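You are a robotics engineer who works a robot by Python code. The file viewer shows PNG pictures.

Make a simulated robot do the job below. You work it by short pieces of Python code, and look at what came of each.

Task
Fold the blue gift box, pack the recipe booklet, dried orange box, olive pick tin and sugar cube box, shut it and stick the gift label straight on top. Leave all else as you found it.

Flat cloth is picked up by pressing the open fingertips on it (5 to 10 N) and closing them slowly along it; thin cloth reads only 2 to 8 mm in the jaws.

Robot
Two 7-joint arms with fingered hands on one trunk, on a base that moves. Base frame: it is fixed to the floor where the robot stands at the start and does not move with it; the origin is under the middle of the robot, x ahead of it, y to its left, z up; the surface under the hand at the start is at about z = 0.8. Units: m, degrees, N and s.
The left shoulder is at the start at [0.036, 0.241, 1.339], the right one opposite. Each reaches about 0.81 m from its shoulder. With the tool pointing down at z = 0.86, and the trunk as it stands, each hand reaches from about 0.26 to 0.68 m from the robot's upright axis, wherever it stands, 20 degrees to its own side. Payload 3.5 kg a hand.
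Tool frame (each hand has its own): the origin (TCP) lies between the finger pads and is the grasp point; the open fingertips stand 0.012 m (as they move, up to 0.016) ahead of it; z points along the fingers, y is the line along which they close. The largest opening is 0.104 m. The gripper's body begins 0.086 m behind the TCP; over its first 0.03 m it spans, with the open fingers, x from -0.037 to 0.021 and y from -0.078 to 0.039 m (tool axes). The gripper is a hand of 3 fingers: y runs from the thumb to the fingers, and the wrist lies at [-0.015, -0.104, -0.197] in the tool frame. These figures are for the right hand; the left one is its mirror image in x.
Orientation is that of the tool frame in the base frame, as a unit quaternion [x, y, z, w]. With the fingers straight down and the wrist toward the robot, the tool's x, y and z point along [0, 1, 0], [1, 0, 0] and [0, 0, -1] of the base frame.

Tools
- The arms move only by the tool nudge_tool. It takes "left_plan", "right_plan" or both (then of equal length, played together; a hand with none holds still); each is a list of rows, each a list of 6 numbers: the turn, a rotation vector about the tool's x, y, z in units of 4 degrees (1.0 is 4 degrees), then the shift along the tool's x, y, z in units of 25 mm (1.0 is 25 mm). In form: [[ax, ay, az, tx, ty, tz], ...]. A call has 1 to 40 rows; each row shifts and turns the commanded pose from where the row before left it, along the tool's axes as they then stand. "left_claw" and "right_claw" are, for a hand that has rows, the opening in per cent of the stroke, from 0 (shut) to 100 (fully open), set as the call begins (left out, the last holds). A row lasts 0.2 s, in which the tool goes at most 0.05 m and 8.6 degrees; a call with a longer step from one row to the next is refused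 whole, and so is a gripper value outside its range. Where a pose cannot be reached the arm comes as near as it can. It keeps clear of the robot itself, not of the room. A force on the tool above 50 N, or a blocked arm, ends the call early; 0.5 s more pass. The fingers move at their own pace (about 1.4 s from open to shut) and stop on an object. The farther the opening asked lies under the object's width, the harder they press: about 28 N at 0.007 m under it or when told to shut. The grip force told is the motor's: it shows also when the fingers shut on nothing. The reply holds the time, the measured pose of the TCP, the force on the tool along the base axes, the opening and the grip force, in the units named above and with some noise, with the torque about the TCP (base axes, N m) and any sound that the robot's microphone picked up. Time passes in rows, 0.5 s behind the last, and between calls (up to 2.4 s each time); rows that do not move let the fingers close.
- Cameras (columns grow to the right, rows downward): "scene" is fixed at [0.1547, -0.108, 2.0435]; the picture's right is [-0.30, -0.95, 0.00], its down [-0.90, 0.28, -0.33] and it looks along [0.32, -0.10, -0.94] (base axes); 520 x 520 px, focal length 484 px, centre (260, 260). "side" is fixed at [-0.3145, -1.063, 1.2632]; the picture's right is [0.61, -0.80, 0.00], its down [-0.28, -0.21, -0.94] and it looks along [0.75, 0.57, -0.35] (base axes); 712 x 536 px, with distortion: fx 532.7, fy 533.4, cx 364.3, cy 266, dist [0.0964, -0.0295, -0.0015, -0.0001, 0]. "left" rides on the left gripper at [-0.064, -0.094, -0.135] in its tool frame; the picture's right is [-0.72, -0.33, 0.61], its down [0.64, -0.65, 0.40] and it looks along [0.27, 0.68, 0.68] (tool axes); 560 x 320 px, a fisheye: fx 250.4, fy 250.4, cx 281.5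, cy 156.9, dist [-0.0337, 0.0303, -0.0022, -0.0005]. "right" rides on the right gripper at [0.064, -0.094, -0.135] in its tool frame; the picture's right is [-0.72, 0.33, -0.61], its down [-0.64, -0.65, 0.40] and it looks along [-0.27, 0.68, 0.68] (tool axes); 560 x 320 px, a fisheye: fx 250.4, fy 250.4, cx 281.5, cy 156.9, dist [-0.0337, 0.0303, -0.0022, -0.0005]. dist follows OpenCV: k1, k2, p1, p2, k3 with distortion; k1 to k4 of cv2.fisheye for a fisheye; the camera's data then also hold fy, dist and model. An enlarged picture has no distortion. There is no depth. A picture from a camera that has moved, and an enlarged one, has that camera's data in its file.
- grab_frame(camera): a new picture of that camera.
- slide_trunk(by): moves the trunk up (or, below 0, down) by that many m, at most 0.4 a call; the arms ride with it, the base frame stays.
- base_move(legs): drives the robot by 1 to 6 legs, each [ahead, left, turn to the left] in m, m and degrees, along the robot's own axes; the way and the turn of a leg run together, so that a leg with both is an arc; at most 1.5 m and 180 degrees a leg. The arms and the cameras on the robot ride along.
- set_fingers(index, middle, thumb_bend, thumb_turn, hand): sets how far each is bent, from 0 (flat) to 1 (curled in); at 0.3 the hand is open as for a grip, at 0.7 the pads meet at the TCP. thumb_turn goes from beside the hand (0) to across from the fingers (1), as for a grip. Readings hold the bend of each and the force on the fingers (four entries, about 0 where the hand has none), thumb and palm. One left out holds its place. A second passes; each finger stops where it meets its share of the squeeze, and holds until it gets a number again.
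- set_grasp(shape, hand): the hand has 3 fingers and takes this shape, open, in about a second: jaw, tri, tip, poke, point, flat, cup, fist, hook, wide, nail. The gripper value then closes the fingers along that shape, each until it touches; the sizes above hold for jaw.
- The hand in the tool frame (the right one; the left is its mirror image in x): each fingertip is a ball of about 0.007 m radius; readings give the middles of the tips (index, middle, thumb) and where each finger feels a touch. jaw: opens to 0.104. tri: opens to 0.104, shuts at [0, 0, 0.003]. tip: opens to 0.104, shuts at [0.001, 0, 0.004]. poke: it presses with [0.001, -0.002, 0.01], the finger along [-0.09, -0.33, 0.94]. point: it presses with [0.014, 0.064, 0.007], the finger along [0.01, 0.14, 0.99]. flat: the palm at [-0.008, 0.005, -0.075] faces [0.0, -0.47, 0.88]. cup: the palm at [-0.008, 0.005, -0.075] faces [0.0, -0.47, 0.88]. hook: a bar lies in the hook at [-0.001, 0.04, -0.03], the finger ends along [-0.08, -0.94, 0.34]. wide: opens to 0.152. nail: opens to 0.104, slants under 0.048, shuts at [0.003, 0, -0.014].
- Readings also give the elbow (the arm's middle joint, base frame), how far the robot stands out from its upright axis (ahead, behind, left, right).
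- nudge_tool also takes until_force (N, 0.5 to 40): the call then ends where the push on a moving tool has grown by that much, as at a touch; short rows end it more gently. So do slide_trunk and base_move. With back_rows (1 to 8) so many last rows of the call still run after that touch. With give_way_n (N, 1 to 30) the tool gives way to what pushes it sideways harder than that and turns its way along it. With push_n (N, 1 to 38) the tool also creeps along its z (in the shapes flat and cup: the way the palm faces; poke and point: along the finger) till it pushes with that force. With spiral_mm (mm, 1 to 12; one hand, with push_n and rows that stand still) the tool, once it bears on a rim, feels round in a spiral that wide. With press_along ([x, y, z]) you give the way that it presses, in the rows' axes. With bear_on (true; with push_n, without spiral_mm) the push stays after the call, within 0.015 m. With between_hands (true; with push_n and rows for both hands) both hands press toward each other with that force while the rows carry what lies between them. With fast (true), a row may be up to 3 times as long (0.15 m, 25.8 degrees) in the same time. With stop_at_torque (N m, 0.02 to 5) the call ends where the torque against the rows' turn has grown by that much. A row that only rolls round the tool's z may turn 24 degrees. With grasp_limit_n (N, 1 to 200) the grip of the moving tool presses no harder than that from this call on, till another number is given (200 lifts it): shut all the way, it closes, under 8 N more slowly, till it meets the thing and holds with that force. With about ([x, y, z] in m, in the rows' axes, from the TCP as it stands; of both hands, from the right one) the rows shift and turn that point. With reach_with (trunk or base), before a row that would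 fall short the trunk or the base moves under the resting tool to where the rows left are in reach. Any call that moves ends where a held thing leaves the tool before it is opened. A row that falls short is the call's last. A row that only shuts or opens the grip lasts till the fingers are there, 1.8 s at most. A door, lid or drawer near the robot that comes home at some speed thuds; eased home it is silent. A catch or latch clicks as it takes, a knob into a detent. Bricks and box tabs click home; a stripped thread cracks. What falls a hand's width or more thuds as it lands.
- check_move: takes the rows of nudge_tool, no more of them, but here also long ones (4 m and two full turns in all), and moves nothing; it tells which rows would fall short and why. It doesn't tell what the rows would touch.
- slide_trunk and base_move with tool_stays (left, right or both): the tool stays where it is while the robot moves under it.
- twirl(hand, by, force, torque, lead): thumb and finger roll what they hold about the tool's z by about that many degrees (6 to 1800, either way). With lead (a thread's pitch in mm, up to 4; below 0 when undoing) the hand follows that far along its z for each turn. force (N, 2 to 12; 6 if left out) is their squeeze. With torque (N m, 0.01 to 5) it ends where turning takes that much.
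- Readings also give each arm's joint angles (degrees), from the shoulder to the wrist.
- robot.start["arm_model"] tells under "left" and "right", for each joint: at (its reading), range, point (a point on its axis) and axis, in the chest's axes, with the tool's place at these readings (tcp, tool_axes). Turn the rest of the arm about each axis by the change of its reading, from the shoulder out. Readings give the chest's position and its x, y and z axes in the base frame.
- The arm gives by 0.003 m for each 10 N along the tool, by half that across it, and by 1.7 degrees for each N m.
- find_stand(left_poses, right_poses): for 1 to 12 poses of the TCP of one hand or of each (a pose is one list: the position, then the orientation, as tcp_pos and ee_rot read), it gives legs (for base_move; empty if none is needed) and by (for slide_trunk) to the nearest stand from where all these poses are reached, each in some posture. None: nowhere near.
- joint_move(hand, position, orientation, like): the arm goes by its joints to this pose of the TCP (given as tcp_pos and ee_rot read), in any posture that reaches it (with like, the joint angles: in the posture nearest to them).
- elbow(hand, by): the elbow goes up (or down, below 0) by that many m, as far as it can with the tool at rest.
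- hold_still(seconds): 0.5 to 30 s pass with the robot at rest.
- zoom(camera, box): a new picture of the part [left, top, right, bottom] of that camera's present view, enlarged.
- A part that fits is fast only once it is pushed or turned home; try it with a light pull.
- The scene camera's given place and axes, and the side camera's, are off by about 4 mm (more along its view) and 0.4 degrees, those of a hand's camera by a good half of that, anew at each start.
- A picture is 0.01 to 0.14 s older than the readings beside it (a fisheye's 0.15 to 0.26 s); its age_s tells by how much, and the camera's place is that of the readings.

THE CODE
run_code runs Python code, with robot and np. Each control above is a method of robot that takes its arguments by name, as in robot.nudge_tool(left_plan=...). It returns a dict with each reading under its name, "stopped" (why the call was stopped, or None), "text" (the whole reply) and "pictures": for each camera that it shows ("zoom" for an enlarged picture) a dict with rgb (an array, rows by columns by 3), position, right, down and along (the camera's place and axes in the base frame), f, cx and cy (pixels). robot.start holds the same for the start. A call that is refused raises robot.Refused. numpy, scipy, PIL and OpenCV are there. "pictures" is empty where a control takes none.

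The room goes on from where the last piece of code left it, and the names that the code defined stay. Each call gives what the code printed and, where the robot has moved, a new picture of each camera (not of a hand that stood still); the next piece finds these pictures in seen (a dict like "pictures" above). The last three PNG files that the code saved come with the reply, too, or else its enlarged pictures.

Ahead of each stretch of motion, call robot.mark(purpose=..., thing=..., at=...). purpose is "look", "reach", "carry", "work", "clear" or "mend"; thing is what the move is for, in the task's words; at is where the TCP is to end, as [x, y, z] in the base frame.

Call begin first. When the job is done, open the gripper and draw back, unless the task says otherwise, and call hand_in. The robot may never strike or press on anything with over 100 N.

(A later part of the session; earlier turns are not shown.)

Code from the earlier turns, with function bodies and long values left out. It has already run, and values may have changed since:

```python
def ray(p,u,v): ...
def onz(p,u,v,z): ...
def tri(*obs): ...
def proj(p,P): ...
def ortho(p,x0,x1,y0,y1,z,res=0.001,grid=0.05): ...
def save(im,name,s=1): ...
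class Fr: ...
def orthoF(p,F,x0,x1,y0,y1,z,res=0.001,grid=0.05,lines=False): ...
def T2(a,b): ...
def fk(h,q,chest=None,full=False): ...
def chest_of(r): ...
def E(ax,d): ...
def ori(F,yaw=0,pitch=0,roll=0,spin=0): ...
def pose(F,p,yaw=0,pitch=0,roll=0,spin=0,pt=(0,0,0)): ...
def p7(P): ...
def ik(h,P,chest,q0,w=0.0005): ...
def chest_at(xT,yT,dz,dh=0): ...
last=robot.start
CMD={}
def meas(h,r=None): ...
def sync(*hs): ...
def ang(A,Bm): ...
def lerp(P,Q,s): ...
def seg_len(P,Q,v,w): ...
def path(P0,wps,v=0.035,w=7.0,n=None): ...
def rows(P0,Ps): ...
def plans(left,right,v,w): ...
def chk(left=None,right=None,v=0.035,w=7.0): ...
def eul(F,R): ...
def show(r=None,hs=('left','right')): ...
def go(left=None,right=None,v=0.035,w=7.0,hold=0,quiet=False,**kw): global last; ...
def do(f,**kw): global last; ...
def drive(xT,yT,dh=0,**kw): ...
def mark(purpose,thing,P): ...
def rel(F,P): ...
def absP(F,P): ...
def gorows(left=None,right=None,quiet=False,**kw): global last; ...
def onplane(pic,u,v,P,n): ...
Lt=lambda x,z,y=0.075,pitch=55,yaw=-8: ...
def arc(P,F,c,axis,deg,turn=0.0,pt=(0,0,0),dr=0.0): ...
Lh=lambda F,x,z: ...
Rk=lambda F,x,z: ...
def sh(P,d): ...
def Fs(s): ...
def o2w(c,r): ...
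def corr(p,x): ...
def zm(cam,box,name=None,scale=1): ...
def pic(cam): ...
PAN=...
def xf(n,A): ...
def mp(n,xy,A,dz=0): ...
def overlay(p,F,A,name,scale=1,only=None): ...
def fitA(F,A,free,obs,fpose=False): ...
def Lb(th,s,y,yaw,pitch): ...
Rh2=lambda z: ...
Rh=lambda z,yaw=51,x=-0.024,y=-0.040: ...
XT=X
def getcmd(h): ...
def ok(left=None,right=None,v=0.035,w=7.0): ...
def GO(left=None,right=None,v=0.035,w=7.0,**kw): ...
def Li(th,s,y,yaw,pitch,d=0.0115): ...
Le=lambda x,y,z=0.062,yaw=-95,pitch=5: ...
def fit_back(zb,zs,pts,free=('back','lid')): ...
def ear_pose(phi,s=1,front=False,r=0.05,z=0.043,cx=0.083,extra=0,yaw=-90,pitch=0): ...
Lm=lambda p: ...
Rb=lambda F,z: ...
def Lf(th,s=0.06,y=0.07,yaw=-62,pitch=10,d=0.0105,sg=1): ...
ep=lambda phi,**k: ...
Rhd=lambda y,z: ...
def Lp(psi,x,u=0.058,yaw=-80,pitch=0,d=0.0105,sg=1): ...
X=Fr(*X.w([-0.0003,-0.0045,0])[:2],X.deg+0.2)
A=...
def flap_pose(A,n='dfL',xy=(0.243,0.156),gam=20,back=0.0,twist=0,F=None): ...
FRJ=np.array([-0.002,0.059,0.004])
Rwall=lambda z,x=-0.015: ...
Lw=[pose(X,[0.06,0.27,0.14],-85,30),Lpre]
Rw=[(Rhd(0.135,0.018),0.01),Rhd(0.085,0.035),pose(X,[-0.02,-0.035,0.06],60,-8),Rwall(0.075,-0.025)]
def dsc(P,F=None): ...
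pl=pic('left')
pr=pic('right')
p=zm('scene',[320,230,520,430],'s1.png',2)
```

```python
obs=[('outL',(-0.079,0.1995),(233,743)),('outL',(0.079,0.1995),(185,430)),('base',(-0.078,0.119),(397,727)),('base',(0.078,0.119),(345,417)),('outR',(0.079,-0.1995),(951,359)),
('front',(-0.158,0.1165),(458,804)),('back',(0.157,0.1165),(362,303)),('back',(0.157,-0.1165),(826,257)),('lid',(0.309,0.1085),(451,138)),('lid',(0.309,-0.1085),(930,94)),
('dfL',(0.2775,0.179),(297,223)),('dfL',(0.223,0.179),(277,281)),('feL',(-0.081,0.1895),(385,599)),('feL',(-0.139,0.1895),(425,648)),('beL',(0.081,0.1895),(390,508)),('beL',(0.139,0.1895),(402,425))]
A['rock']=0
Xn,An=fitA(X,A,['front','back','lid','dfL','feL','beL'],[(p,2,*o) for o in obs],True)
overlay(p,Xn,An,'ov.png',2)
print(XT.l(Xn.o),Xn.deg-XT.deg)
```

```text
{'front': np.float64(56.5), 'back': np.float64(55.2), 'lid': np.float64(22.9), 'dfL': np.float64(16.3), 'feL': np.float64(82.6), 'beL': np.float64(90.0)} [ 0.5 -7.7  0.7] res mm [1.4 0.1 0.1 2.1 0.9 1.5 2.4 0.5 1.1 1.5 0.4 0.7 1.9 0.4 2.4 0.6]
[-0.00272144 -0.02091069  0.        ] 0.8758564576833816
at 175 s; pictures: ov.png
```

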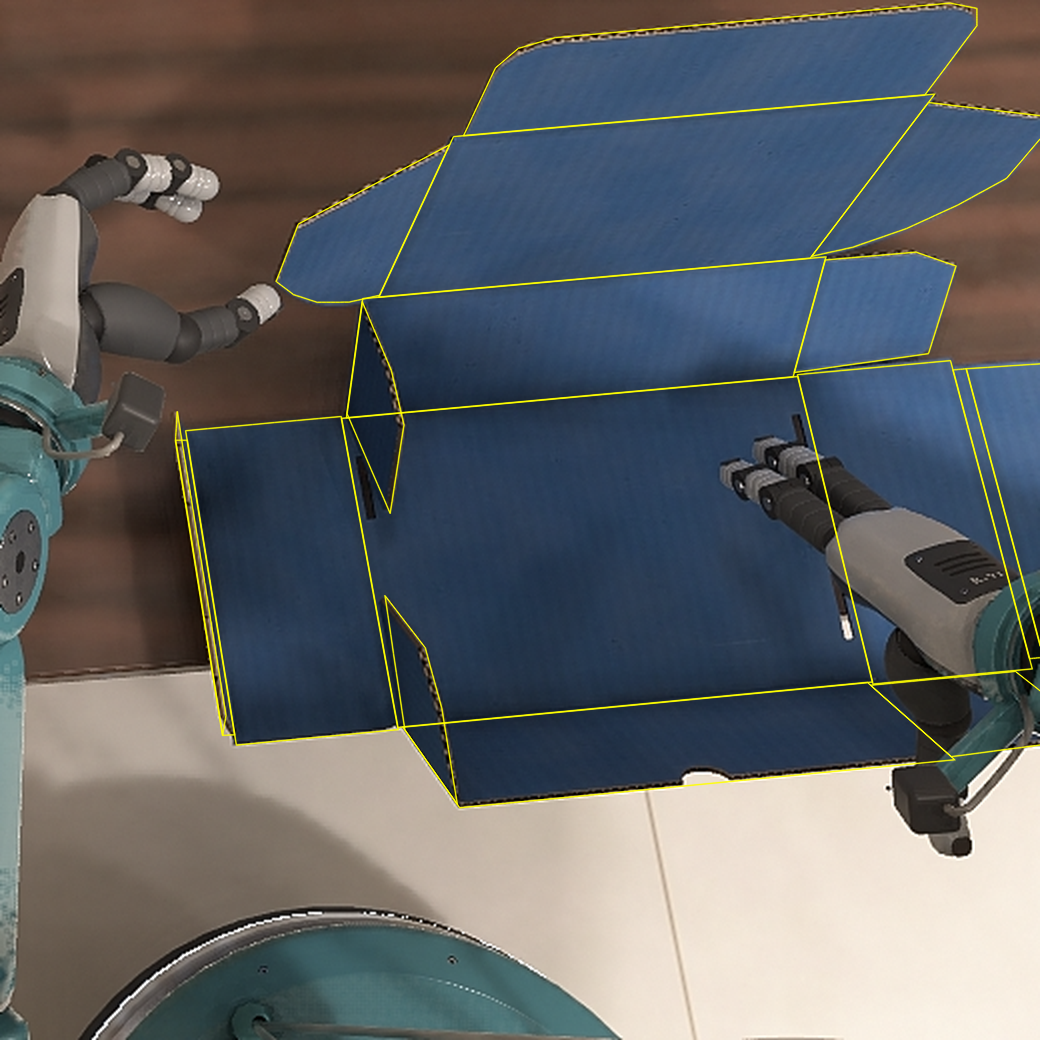

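```python
X,A=Xn,An;FR=X
do(robot.set_fingers,index=0.3,middle=0.3,hand='right');show(hs=('right',))
print(last['right_fingertips'])
Lg=flap_pose(A)
print(X.l(Lg[0]),eul(X,Lg[1]))
mark('reach','blue gift box (floor, front wall and lid flap)',Rwall(0.009))
r=GO(left=[(Lg,0.02)],right=[Rwall(0.03),(Rwall(0.012),0.012)])
p=zm('scene',[320,230,520,430],'s1.png',2)
```

```text
t 175.9 stopped: None []
  r p [-0.0813 -0.0577  0.0972] ypr [  7.6 -18.1   0.2] err [-0.5 -0.7  0.2] F [ 0.5 -0.2  0.3] w 0.1435 g 0.1 ff [0.0, 0.1, 0.1, 0.0, 0.0, 0.0] q [32, 23, -56, 134, 22, -114, 59]
     tips [[-0.0107, -0.0404, 0.0791], [-0.017, -0.0608, 0.0721], [-0.1567, -0.0676, 0.1374]] []
[[0.0078, 0.0744, -0.0052], [-0.0117, 0.068, 0.0041], [0.0002, -0.0847, -0.0146]]
[0.12859861 0.15721045 0.15464314] [ 16.7 -11.4 -66.6]
t 177.0 stopped: None []
  l p [0.1293 0.1576 0.1547] ypr [ 16.8 -11.7 -66.8] err [0.7 0.4 0.1] F [0.  0.9 0.3] w 0.0464 g 0.2 ff [0.0, 0.0, 0.0, 0.0, 0.0, 0.0] q [8, 15, -1, 113, 47, -57, 55]
     tips [[0.1599, 0.1613, 0.1526], [0.155, 0.1657, 0.1377], [0.0999, 0.146, 0.1601]] []
  r p [-0.072  -0.0657  0.0338] ypr [  8.1 -18.2  -0. ] err [-2.4 -0.1 -0.2] F [0.1 0.2 0.9] w 0.1279 g 0.1 ff [0.0, 0.1, 0.1, 0.1, 0.1, 0.1] q [28, 28, -60, 125, 18, -99, 56]
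     tips [[-0.0194, -0.0521, 0.0132], [-0.0166, -0.0693, 0.0115], [-0.1471, -0.0762, 0.0742]] []
at 177 s; pictures: scene, right, left, side, s1.png
```

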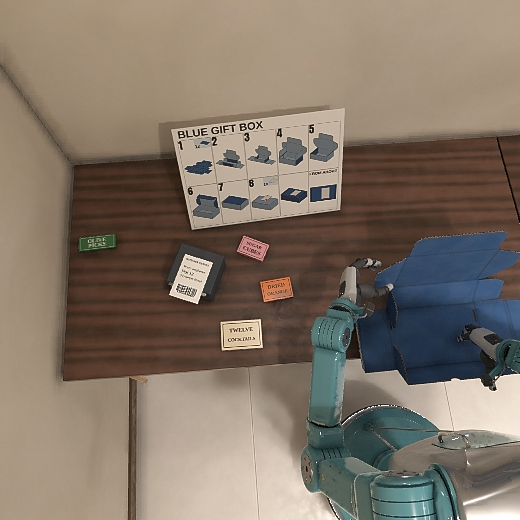

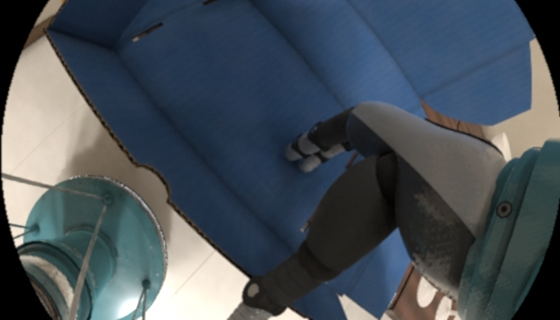

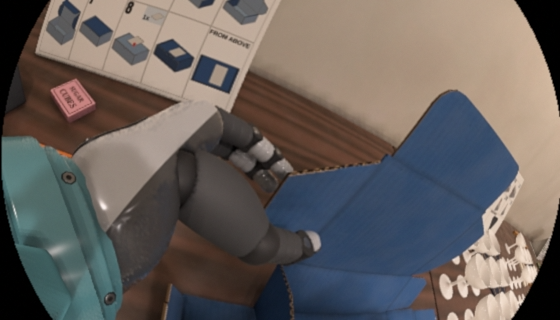

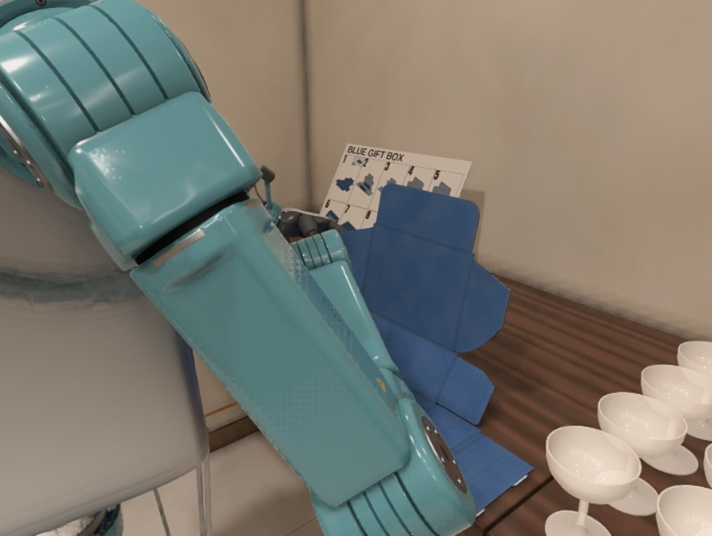

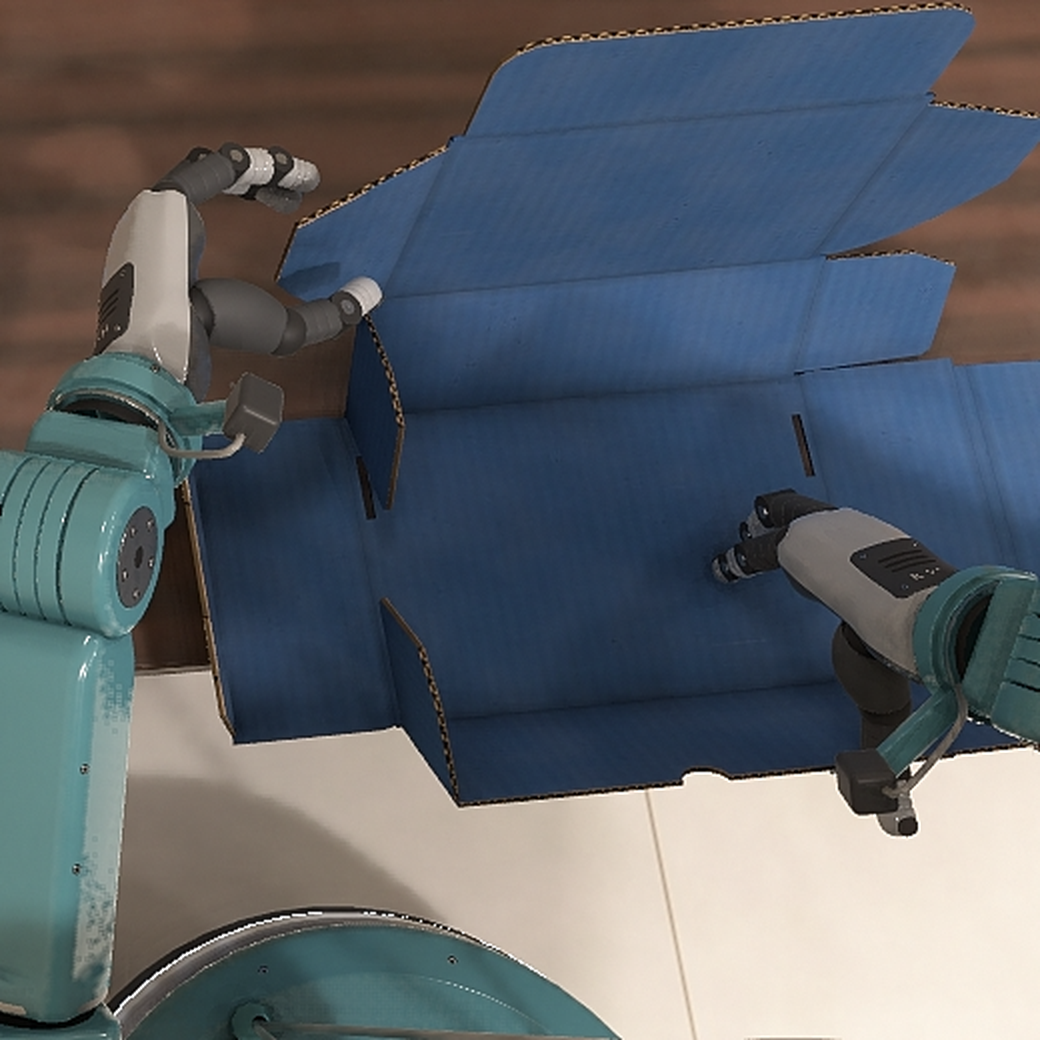

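```python
def dn(P,d=(0,0,-1)): return [float(x) for x in P[1].T@X.R@np.array(d,float)]
mark('work','blue gift box (front wall)',Rwall(0.007))
c=Rwall(0.0085)
gorows(right=[c]*5,push_n=14,bear_on=True,press_along=dn(c));CMD['right']=getcmd('right')
do(robot.set_fingers,thumb_bend=0.55,hand='right');show(hs=('right',))
print(last['right_bend'],last['right_fingertips'])
p=zm('scene',[320,230,520,430],'s1.png',2)
```

```text
t 178.3 stopped: None []
  r p [-0.0683 -0.0653  0.031 ] ypr [  7.8 -16.5  -0.3] err [0. 0. 0.] F [-2.8 -4.  14.9] w 0.1292 g 7.4 ff [0.0, 14.2, 0.0, 0.1, 0.9, 0.0] q [27, 28, -60, 125, 16, -98, 57]
     tips [[-0.013, -0.0524, 0.0115], [-0.014, -0.069, 0.0114], [-0.1433, -0.0754, 0.0703]] [('right_touch', [None, [-0.0098, 0.0601, 0.0119], [-0.0007, -0.059, -0.0212]])]
t 179.3 stopped: None []
  r p [-0.0676 -0.0646  0.0323] ypr [  7.6 -16.5  -0.3] err [2.4 1.  7.1] F [-3.8 -2.9 14.8] w 0.1205 g 7.8 ff [0.0, 14.4, 0.1, 0.1, 1.0, 0.0] q [27, 28, -60, 125, 16, -98, 57]
     tips [[-0.0123, -0.0518, 0.0128], [-0.0134, -0.0691, 0.0115], [-0.1362, -0.0834, 0.0615]] [('right_touch', [None, [-0.009, 0.0601, 0.0125], [-0.0086, -0.0599, -0.0203]])]
[0.3, 0.31, 0.0, 1.0] [[0.0053, 0.0597, 0.0026], [-0.0117, 0.0569, 0.0049], [-0.0096, -0.0758, -0.0079]]
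at 179 s; pictures: scene, right, side, s1.png
```

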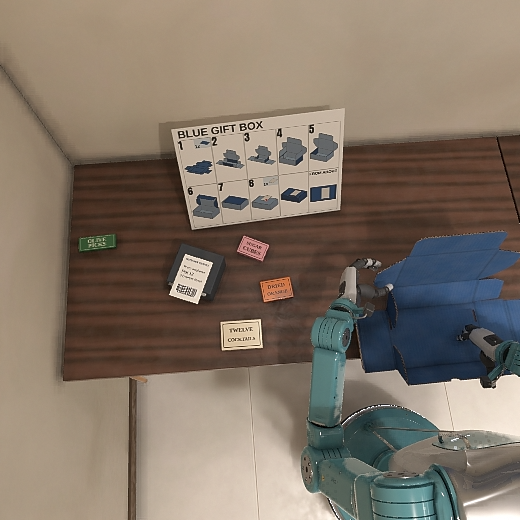

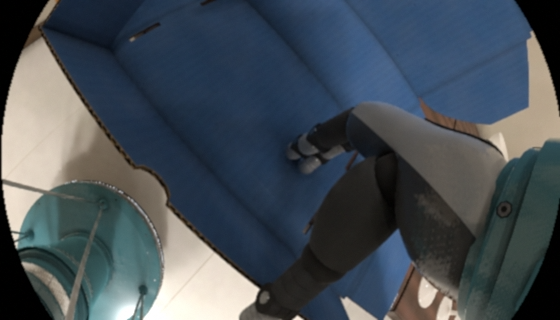

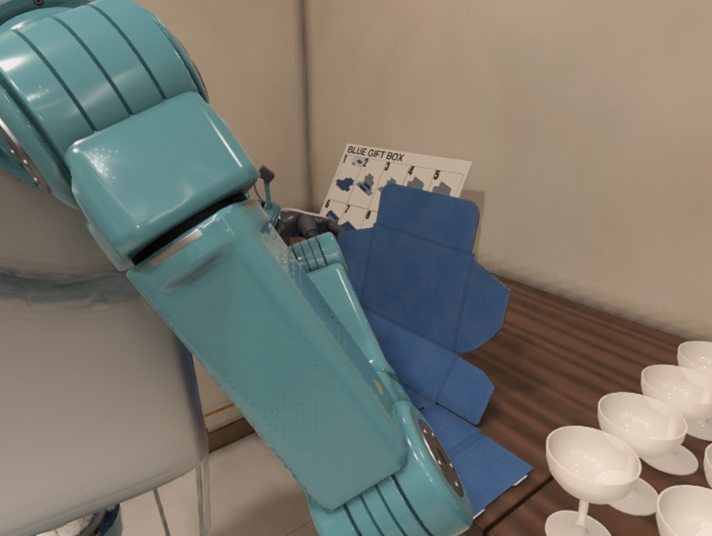

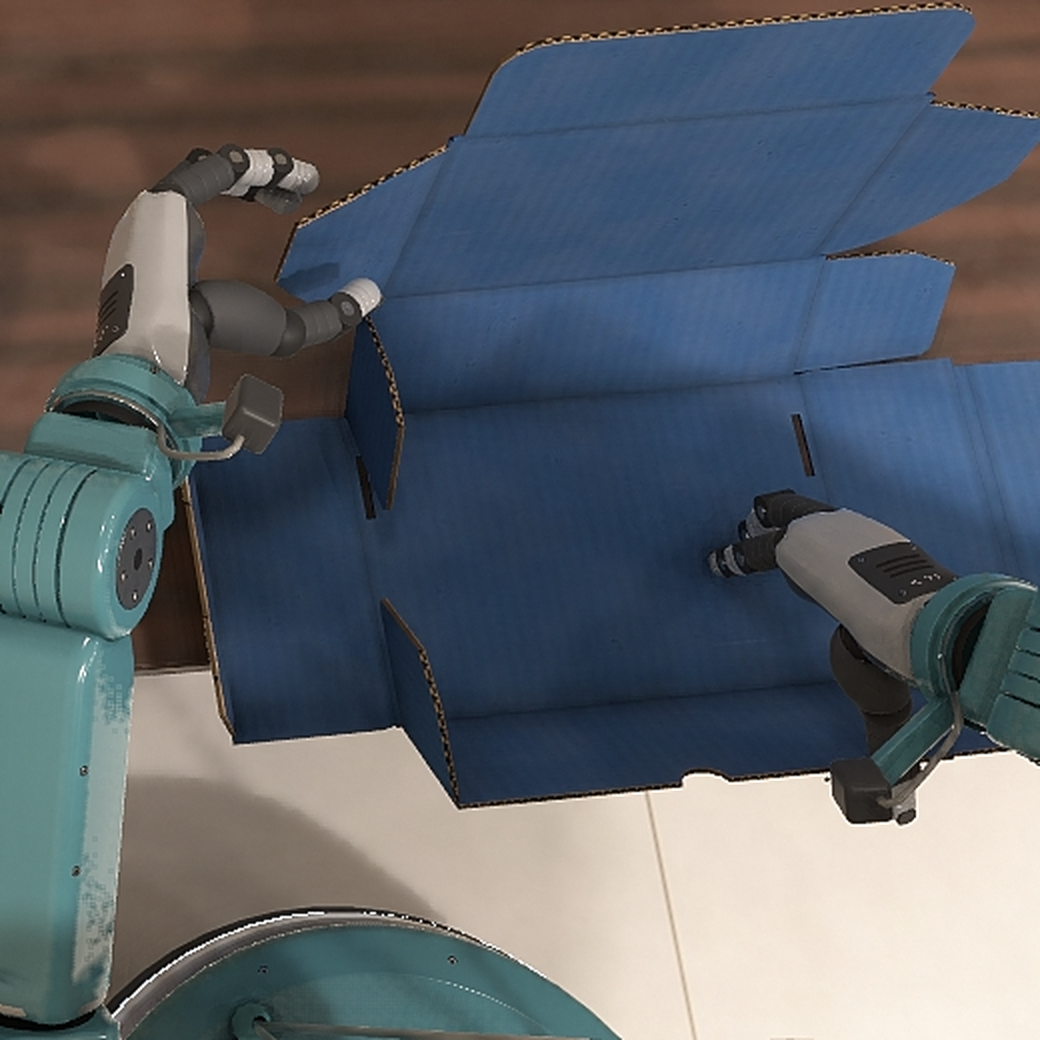

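```python
r=robot.grab_frame(camera='right')
print(r['text'][:1500])
save(r['pictures']['right']['rgb'],'r.png',2)
z=zm('right',[170,200,330,320],'rz.png',1)
```

```text
taken
at 179 s; pictures: r.png, rz.png
```

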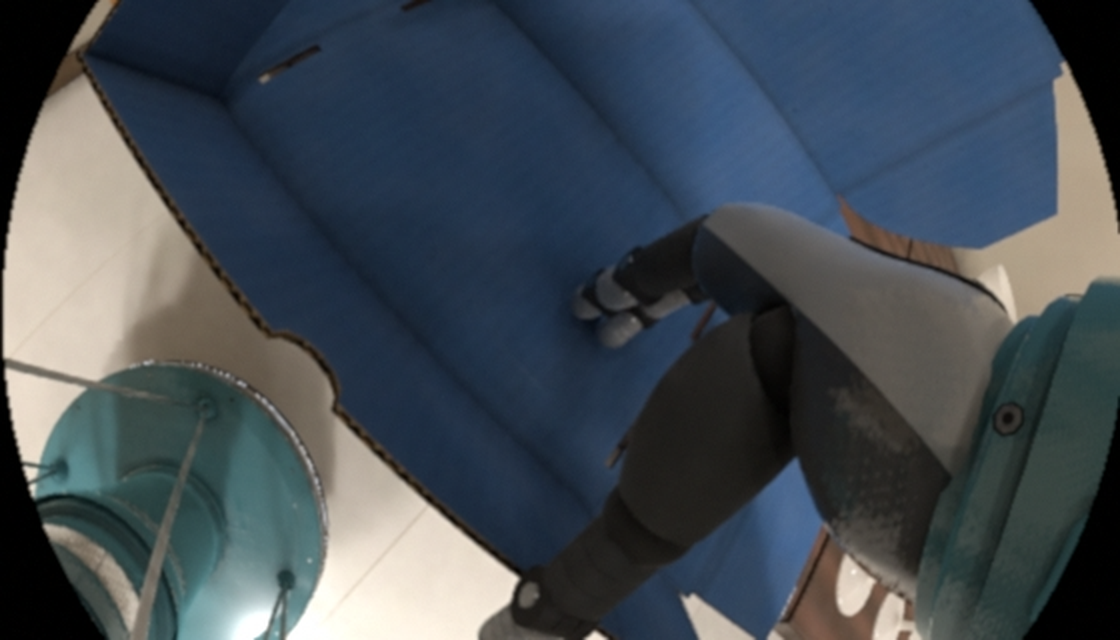

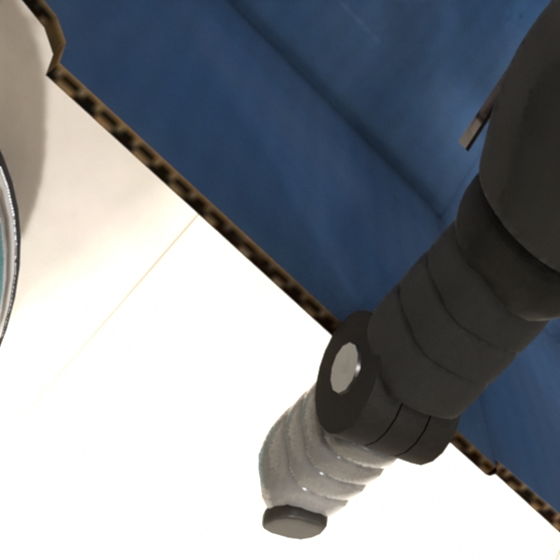

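```python
mark('work','blue gift box (lid flap)',CMD['left'])
gorows(left=[CMD['left']]*2,left_claw=0,grasp_limit_n=12)
Rwall=lambda z,x=-0.015,pitch=-18:pose(X,[x,-0.06,z],8,pitch,pt=FRJ)
mark('mend','blue gift box (front wall)',Rwall(0.009,-0.030,-9))
do(robot.set_fingers,thumb_bend=0.0,hand='right')
c=getcmd('right');CMD['right']=c
r=GO(right=[(sh(c,[0,0,0.018]),0.012),Rwall(0.032,-0.045,-9)])
do(robot.set_grasp,shape='jaw',hand='right');show()
p=zm('scene',[320,230,520,430],'s1.png',2)
z=pic('right');save(z['rgb'],'r.png',2)
```

```text
t 182.5 stopped: None []
  l p [0.1293 0.1571 0.155 ] ypr [ 16.8 -11.7 -66.8] err [ 0.7 -0.1  0.4] F [ 0.  -0.5  0.3] w 0.0003 g 11.7 ff [7.7, 2.2, 0.1, 0.0, 10.3, 0.0] q [9, 15, -1, 113, 47, -57, 55]
     tips [[0.1348, 0.152, 0.1584], [0.1318, 0.1593, 0.1429], [0.1213, 0.1529, 0.1557]] [('left_touch', [[-0.0067, -0.0021, 0.0042], [0.0109, -0.001, 0.0025], [0.0008, -0.0036, 0.0036]])]
t 184.3 stopped: stopped in row 3 (right hand): the held thing left the tool; the commanded pose is now the measured one []
  r p [-0.0686 -0.0655  0.0378] ypr [  7.4 -16.8  -0.3] err [0. 0. 0.] F [-0.6  0.5 -1. ] w 0.1186 g 0.1 ff [0.0, 0.1, 0.1, 0.0, 0.0, 0.0] q [28, 28, -60, 126, 16, -100, 57]
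     tips [[-0.0152, -0.0529, 0.0182], [-0.0128, -0.0694, 0.0172], [-0.1337, -0.0917, 0.0655]] []
t 185.2 stopped: None []
  l p [0.1303 0.158  0.1559] ypr [ 16.9 -11.7 -66.7] err [ 0.8  0.1 -0. ] F [0.7 0.6 0.8] w 0.0 g 12.0 ff [8.6, 2.7, 0.1, 0.0, 10.9, 0.0] q [9, 15, -1, 113, 47, -57, 55]
     tips [[0.1358, 0.153, 0.1593], [0.1328, 0.1602, 0.1438], [0.1228, 0.1533, 0.1559]] [('left_touch', [[-0.0073, -0.0019, 0.0039], [0.0107, 0.0004, 0.003], [-0.0009, -0.0033, 0.0034]])]
  r p [-0.0714 -0.0661  0.0383] ypr [  7.5 -16.8  -0.3] err [-1.5 -0.6  1.4] F [-2.1 -1.6  3.6] w 0.1038 g 0.0 ff [0.0, 0.0, 0.0, 0.1, 4.2, 0.0] q [28, 28, -60, 127, 17, -100, 57]
     tips [[-0.018, -0.0533, 0.0187], [-0.0156, -0.0699, 0.0177], [-0.1323, -0.0756, 0.057]] [('right_touch', [None, None, [-0.0015, -0.0512, -0.0166]])]
at 185 s; pictures: scene, right, left, side, s1.png, r.png
```

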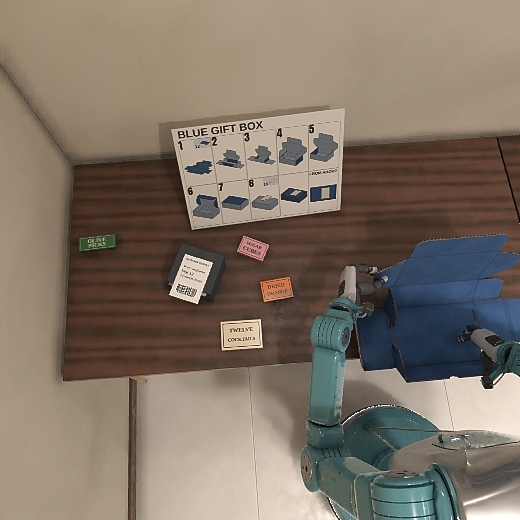

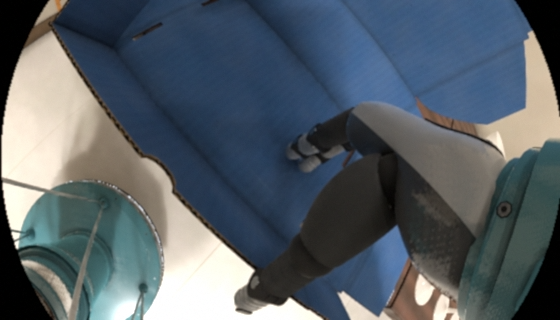

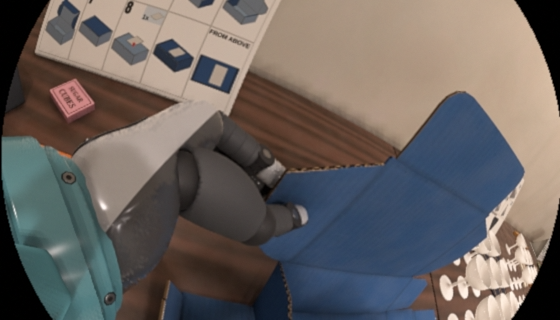

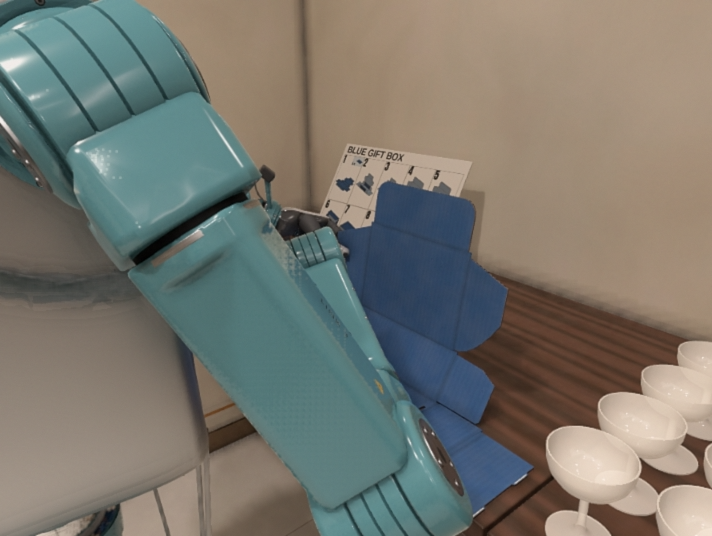

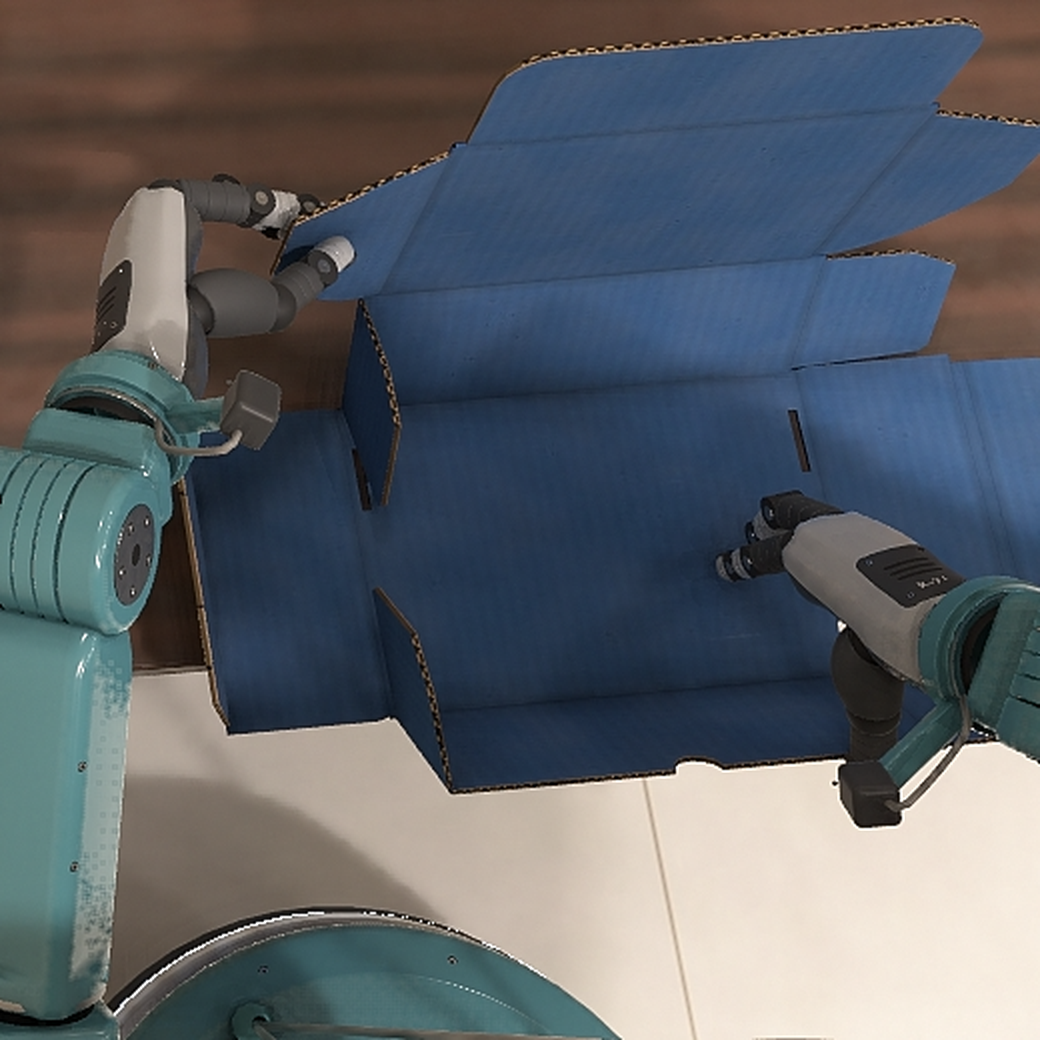

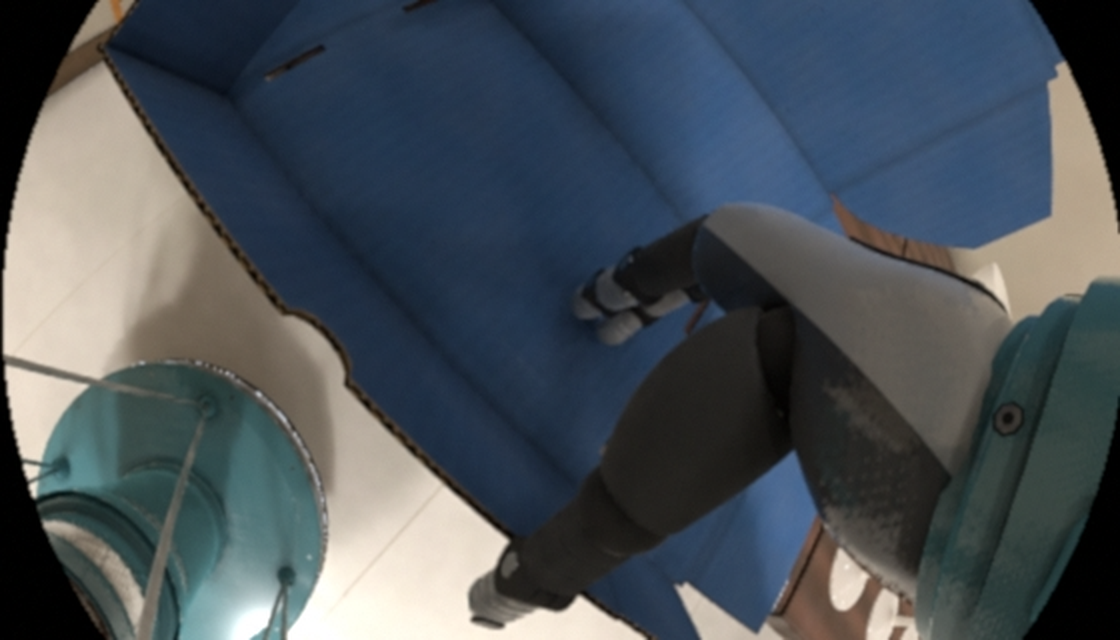

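```python
mark('work','blue gift box (hold the floor)',Rwall(0.009,-0.012))
do(robot.set_fingers,thumb_bend=0.05,hand='right')
CMD['right']=getcmd('right')
c=Rwall(0.0095,-0.012,-19)
gorows(right=[lerp(CMD['right'],c,0.6)]+[c]*6,push_n=16,bear_on=True,press_along=dn(c));CMD['right']=getcmd('right')
p=zm('scene',[320,230,520,430],'s1.png',2)
overlay(p,X,A,'ov.png',2)
```

```text
t 188.0 stopped: None []
  r p [-0.0635 -0.0651  0.0297] ypr [  7.9 -17.4  -0. ] err [0. 0. 0.] F [-0.2 -0.9 17.1] w 0.1192 g 8.1 ff [0.0, 15.0, 0.1, 0.0, 1.3, 0.1] q [28, 27, -59, 124, 18, -98, 56]
     tips [[-0.0104, -0.052, 0.0096], [-0.0125, -0.07, 0.01], [-0.1327, -0.0745, 0.0582]] [('right_touch', [None, [-0.0089, 0.0559, 0.0109], [-0.0001, -0.0596, -0.0211]])]
at 188 s; pictures: scene, right, side, s1.png, ov.png
```

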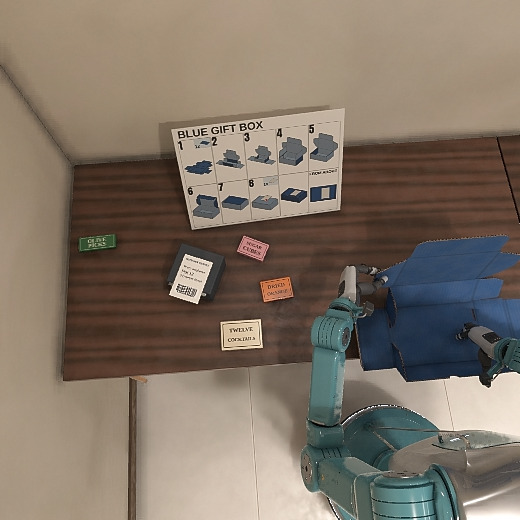

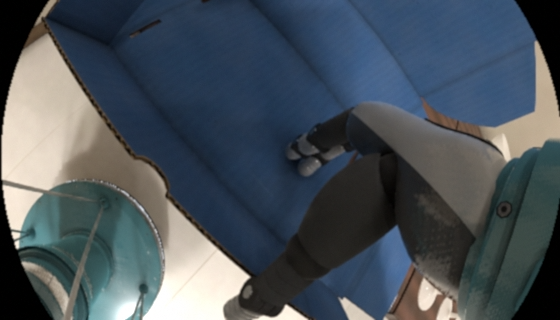

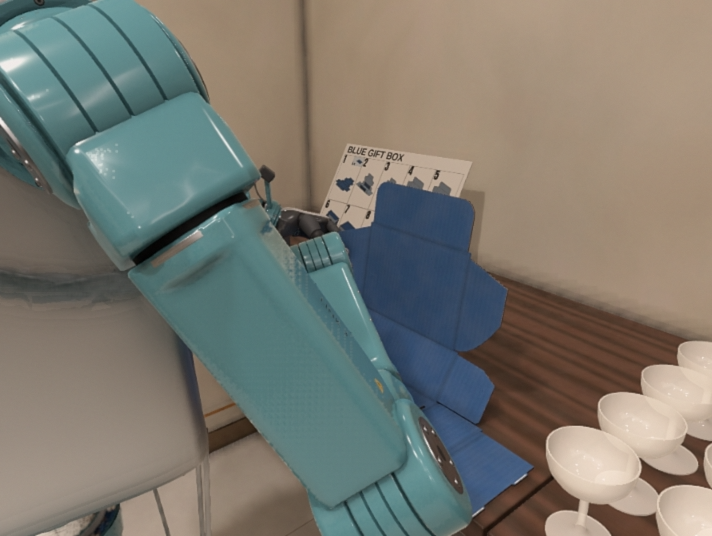

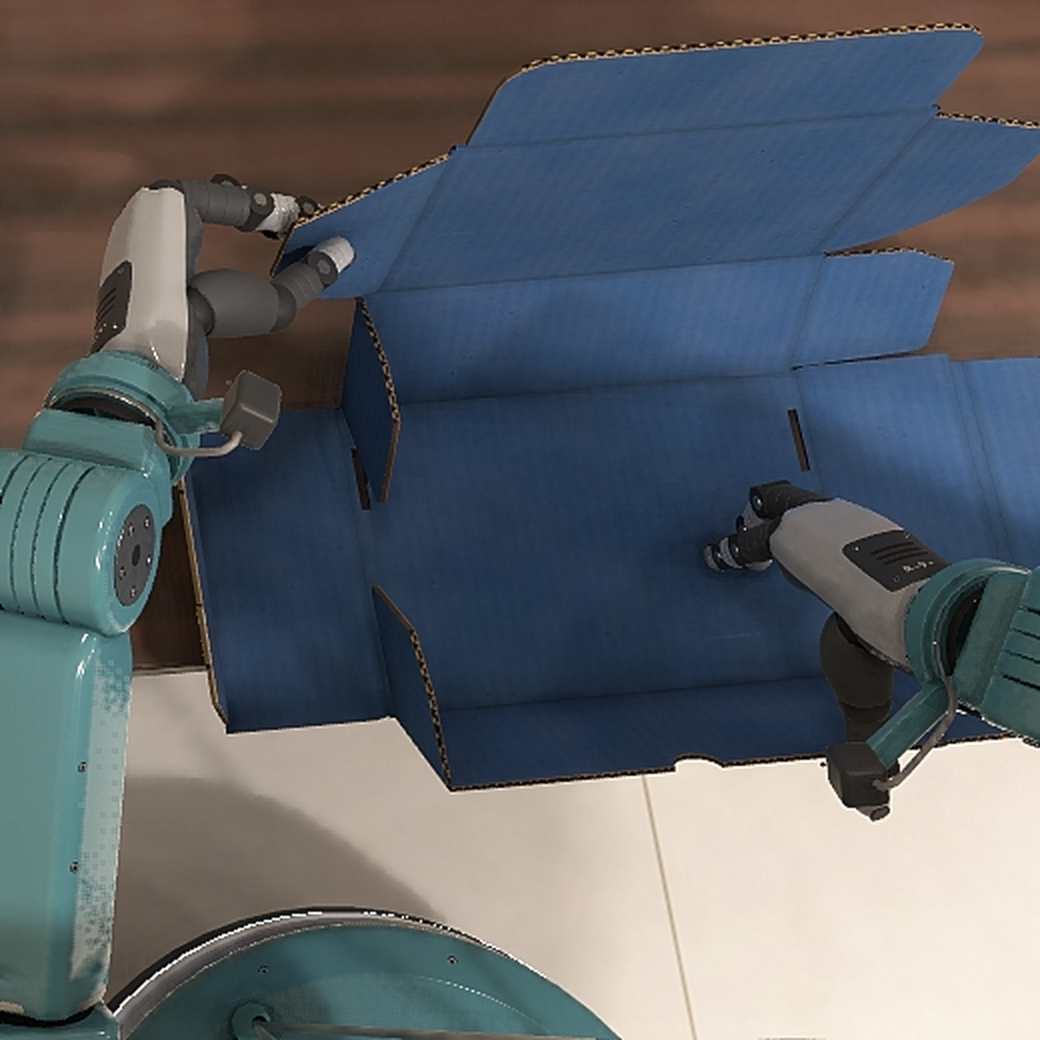

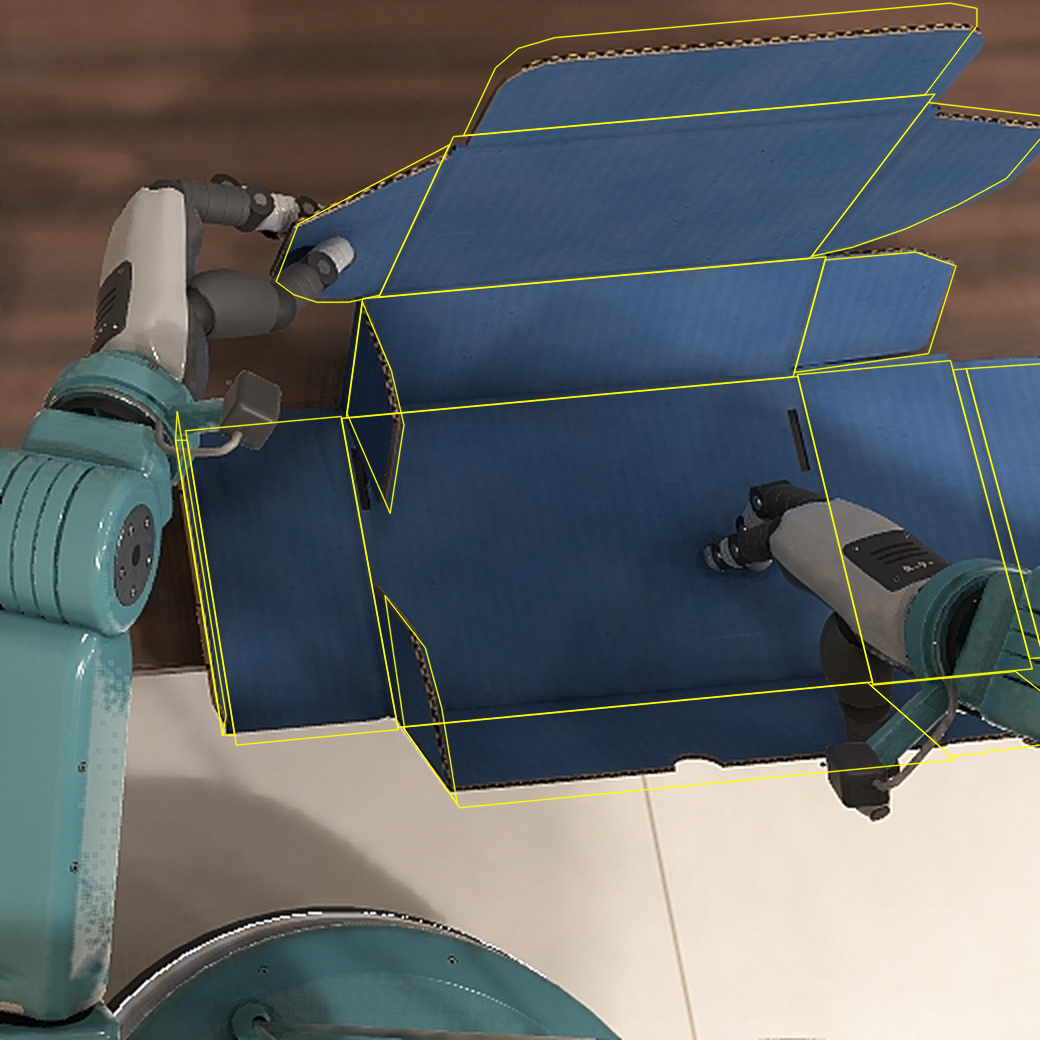

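```python
obs=[('outL',(-0.079,0.1995),(227,733)),('base',(-0.078,0.119),(391,717)),('base',(0.078,0.119),(340,408)),('outR',(0.079,-0.1995),(947,355)),
('front',(-0.158,0.1165),(450,789)),('back',(0.157,0.1165),(361,299)),('back',(0.157,-0.1165),(825,254)),('lid',(0.309,0.1085),(452,146)),('lid',(0.309,-0.1085),(936,106)),
('dfL',(0.2775,0.179),(294,224)),('feL',(-0.081,0.1895),(376,587)),('feL',(-0.139,0.1895),(414,632)),('beL',(0.081,0.1895),(385,500)),('beL',(0.139,0.1895),(397,425))]
Xn,An=fitA(X,A,['front','back','lid','dfL','feL','beL'],[(p,2,*o) for o in obs],True)
X,A=Xn,An;FR=X
print(XT.l(Xn.o),Xn.deg-XT.deg)
# where on the flap is the grip?
def topan(n,A,pw):
    Rm,t=xf(n,A);return Rm.T@(X.l(pw)-t)
P=meas('left');print(topan('dfL',A,P[0]+P[1]@[0,0,0.003]))
print(X.l(flap_pose(A)[0]),X.l(P[0]),eul(X,flap_pose(A)[1]),eul(X,P[1]))
A2=dict(A,back=90,lid=22,dfL=-12)
Q=flap_pose(A2,twist=-8);print(X.l(Q[0]),eul(X,Q[1]))
for xy in PAN['dfL'][3]: print(xy,mp('dfL',xy,A2).round(3),mp('dfL',xy,dict(A2,back=82,dfL=0)).round(3))
```

```text
{'front': np.float64(58.4), 'back': np.float64(57.6), 'lid': np.float64(23.4), 'dfL': np.float64(13.7), 'feL': np.float64(81.9), 'beL': np.float64(90.2)} [ 4.1  1.9 -0.4] res mm [1.  0.3 1.8 0.7 1.3 2.9 0.4 1.3 1.2 0.1 1.7 0.3 3.9 1.4]
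[ 0.00136196 -0.01893494  0.        ] 0.5059895066949576
[ 0.24166754  0.15434277 -0.00232303]
[0.12373738 0.15773421 0.15626277] [0.12461641 0.15628494 0.1548    ] [ 13.9  -8.8 -67.8] [ 17.3 -11.7 -66.7]
[0.05681051 0.15729921 0.16629952] [-21.4  20.6 -62.1]
(0.159, 0.1085) [0.077 0.108 0.083] [0.089 0.108 0.082]
(0.165, 0.127) [0.079 0.127 0.09 ] [0.087 0.127 0.088]
(0.18, 0.148) [0.077 0.147 0.105] [0.083 0.148 0.103]
(0.2, 0.165) [0.073 0.164 0.125] [0.079 0.165 0.122]
(0.223, 0.179) [0.067 0.177 0.148] [0.073 0.179 0.144]
(0.2775, 0.179) [0.046 0.177 0.198] [0.06  0.179 0.197]
(0.302, 0.1085) [0.024 0.108 0.215] [0.054 0.108 0.221]
at 188 s; pictures: none, as the robot has not moved
```

```python
def mixA(A,B,s): return {k:A.get(k,0)+(B.get(k,0)-A.get(k,0))*s for k in set(A)|set(B)}
A2=dict(A,back=92,lid=23,dfL=-12)
xy=(0.242,0.155)
W=[flap_pose(mixA(A,A2,s),xy=xy,twist=-10*s) for s in(0.25,0.5,0.75,1)]
mark('work','blue gift box (back wall)',W[-1])
r=GO(left=W,v=0.015,w=5)
show(hs=('right',))
p=zm('scene',[320,230,520,430],'s1.png',2)
overlay(p,X,A2,'ov.png',2)
```

```text
t 190.7 stopped: None []
  l p [0.0503 0.1569 0.1638] ypr [-24.   23.2 -60. ] err [ 0.4  0.7 -0.3] F [-0.8 -2.   1.5] w 0.0 g 11.7 ff [11.3, 0.4, 0.1, 0.1, 11.1, 0.0] q [10, 24, 0, 100, 100, -65, -19]
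     tips [[0.0496, 0.1508, 0.1672], [0.0599, 0.1556, 0.1558], [0.0419, 0.158, 0.1588]] [('left_touch', [[-0.0054, -0.0016, 0.0041], [0.0113, -0.0021, 0.0041], [0.0005, -0.0045, 0.0028]])]
t 190.7 stopped: None []
  r p [-0.0673 -0.0675  0.0297] ypr [  8.3 -17.3  -0. ] err [2.6 0.6 5.9] F [ 0.4 -0.9 14.7] w 0.1192 g 8.1 ff [0.0, 14.5, 0.0, 0.1, 1.3, 0.0] q [28, 27, -59, 124, 17, -98, 56]
     tips [[-0.0143, -0.054, 0.0098], [-0.0145, -0.0715, 0.0104], [-0.1365, -0.0773, 0.058]] [('right_touch', [None, [-0.0085, 0.0554, 0.011], [0.0003, -0.0597, -0.0211]])]
at 191 s; pictures: scene, left, side, s1.png, ov.png
```

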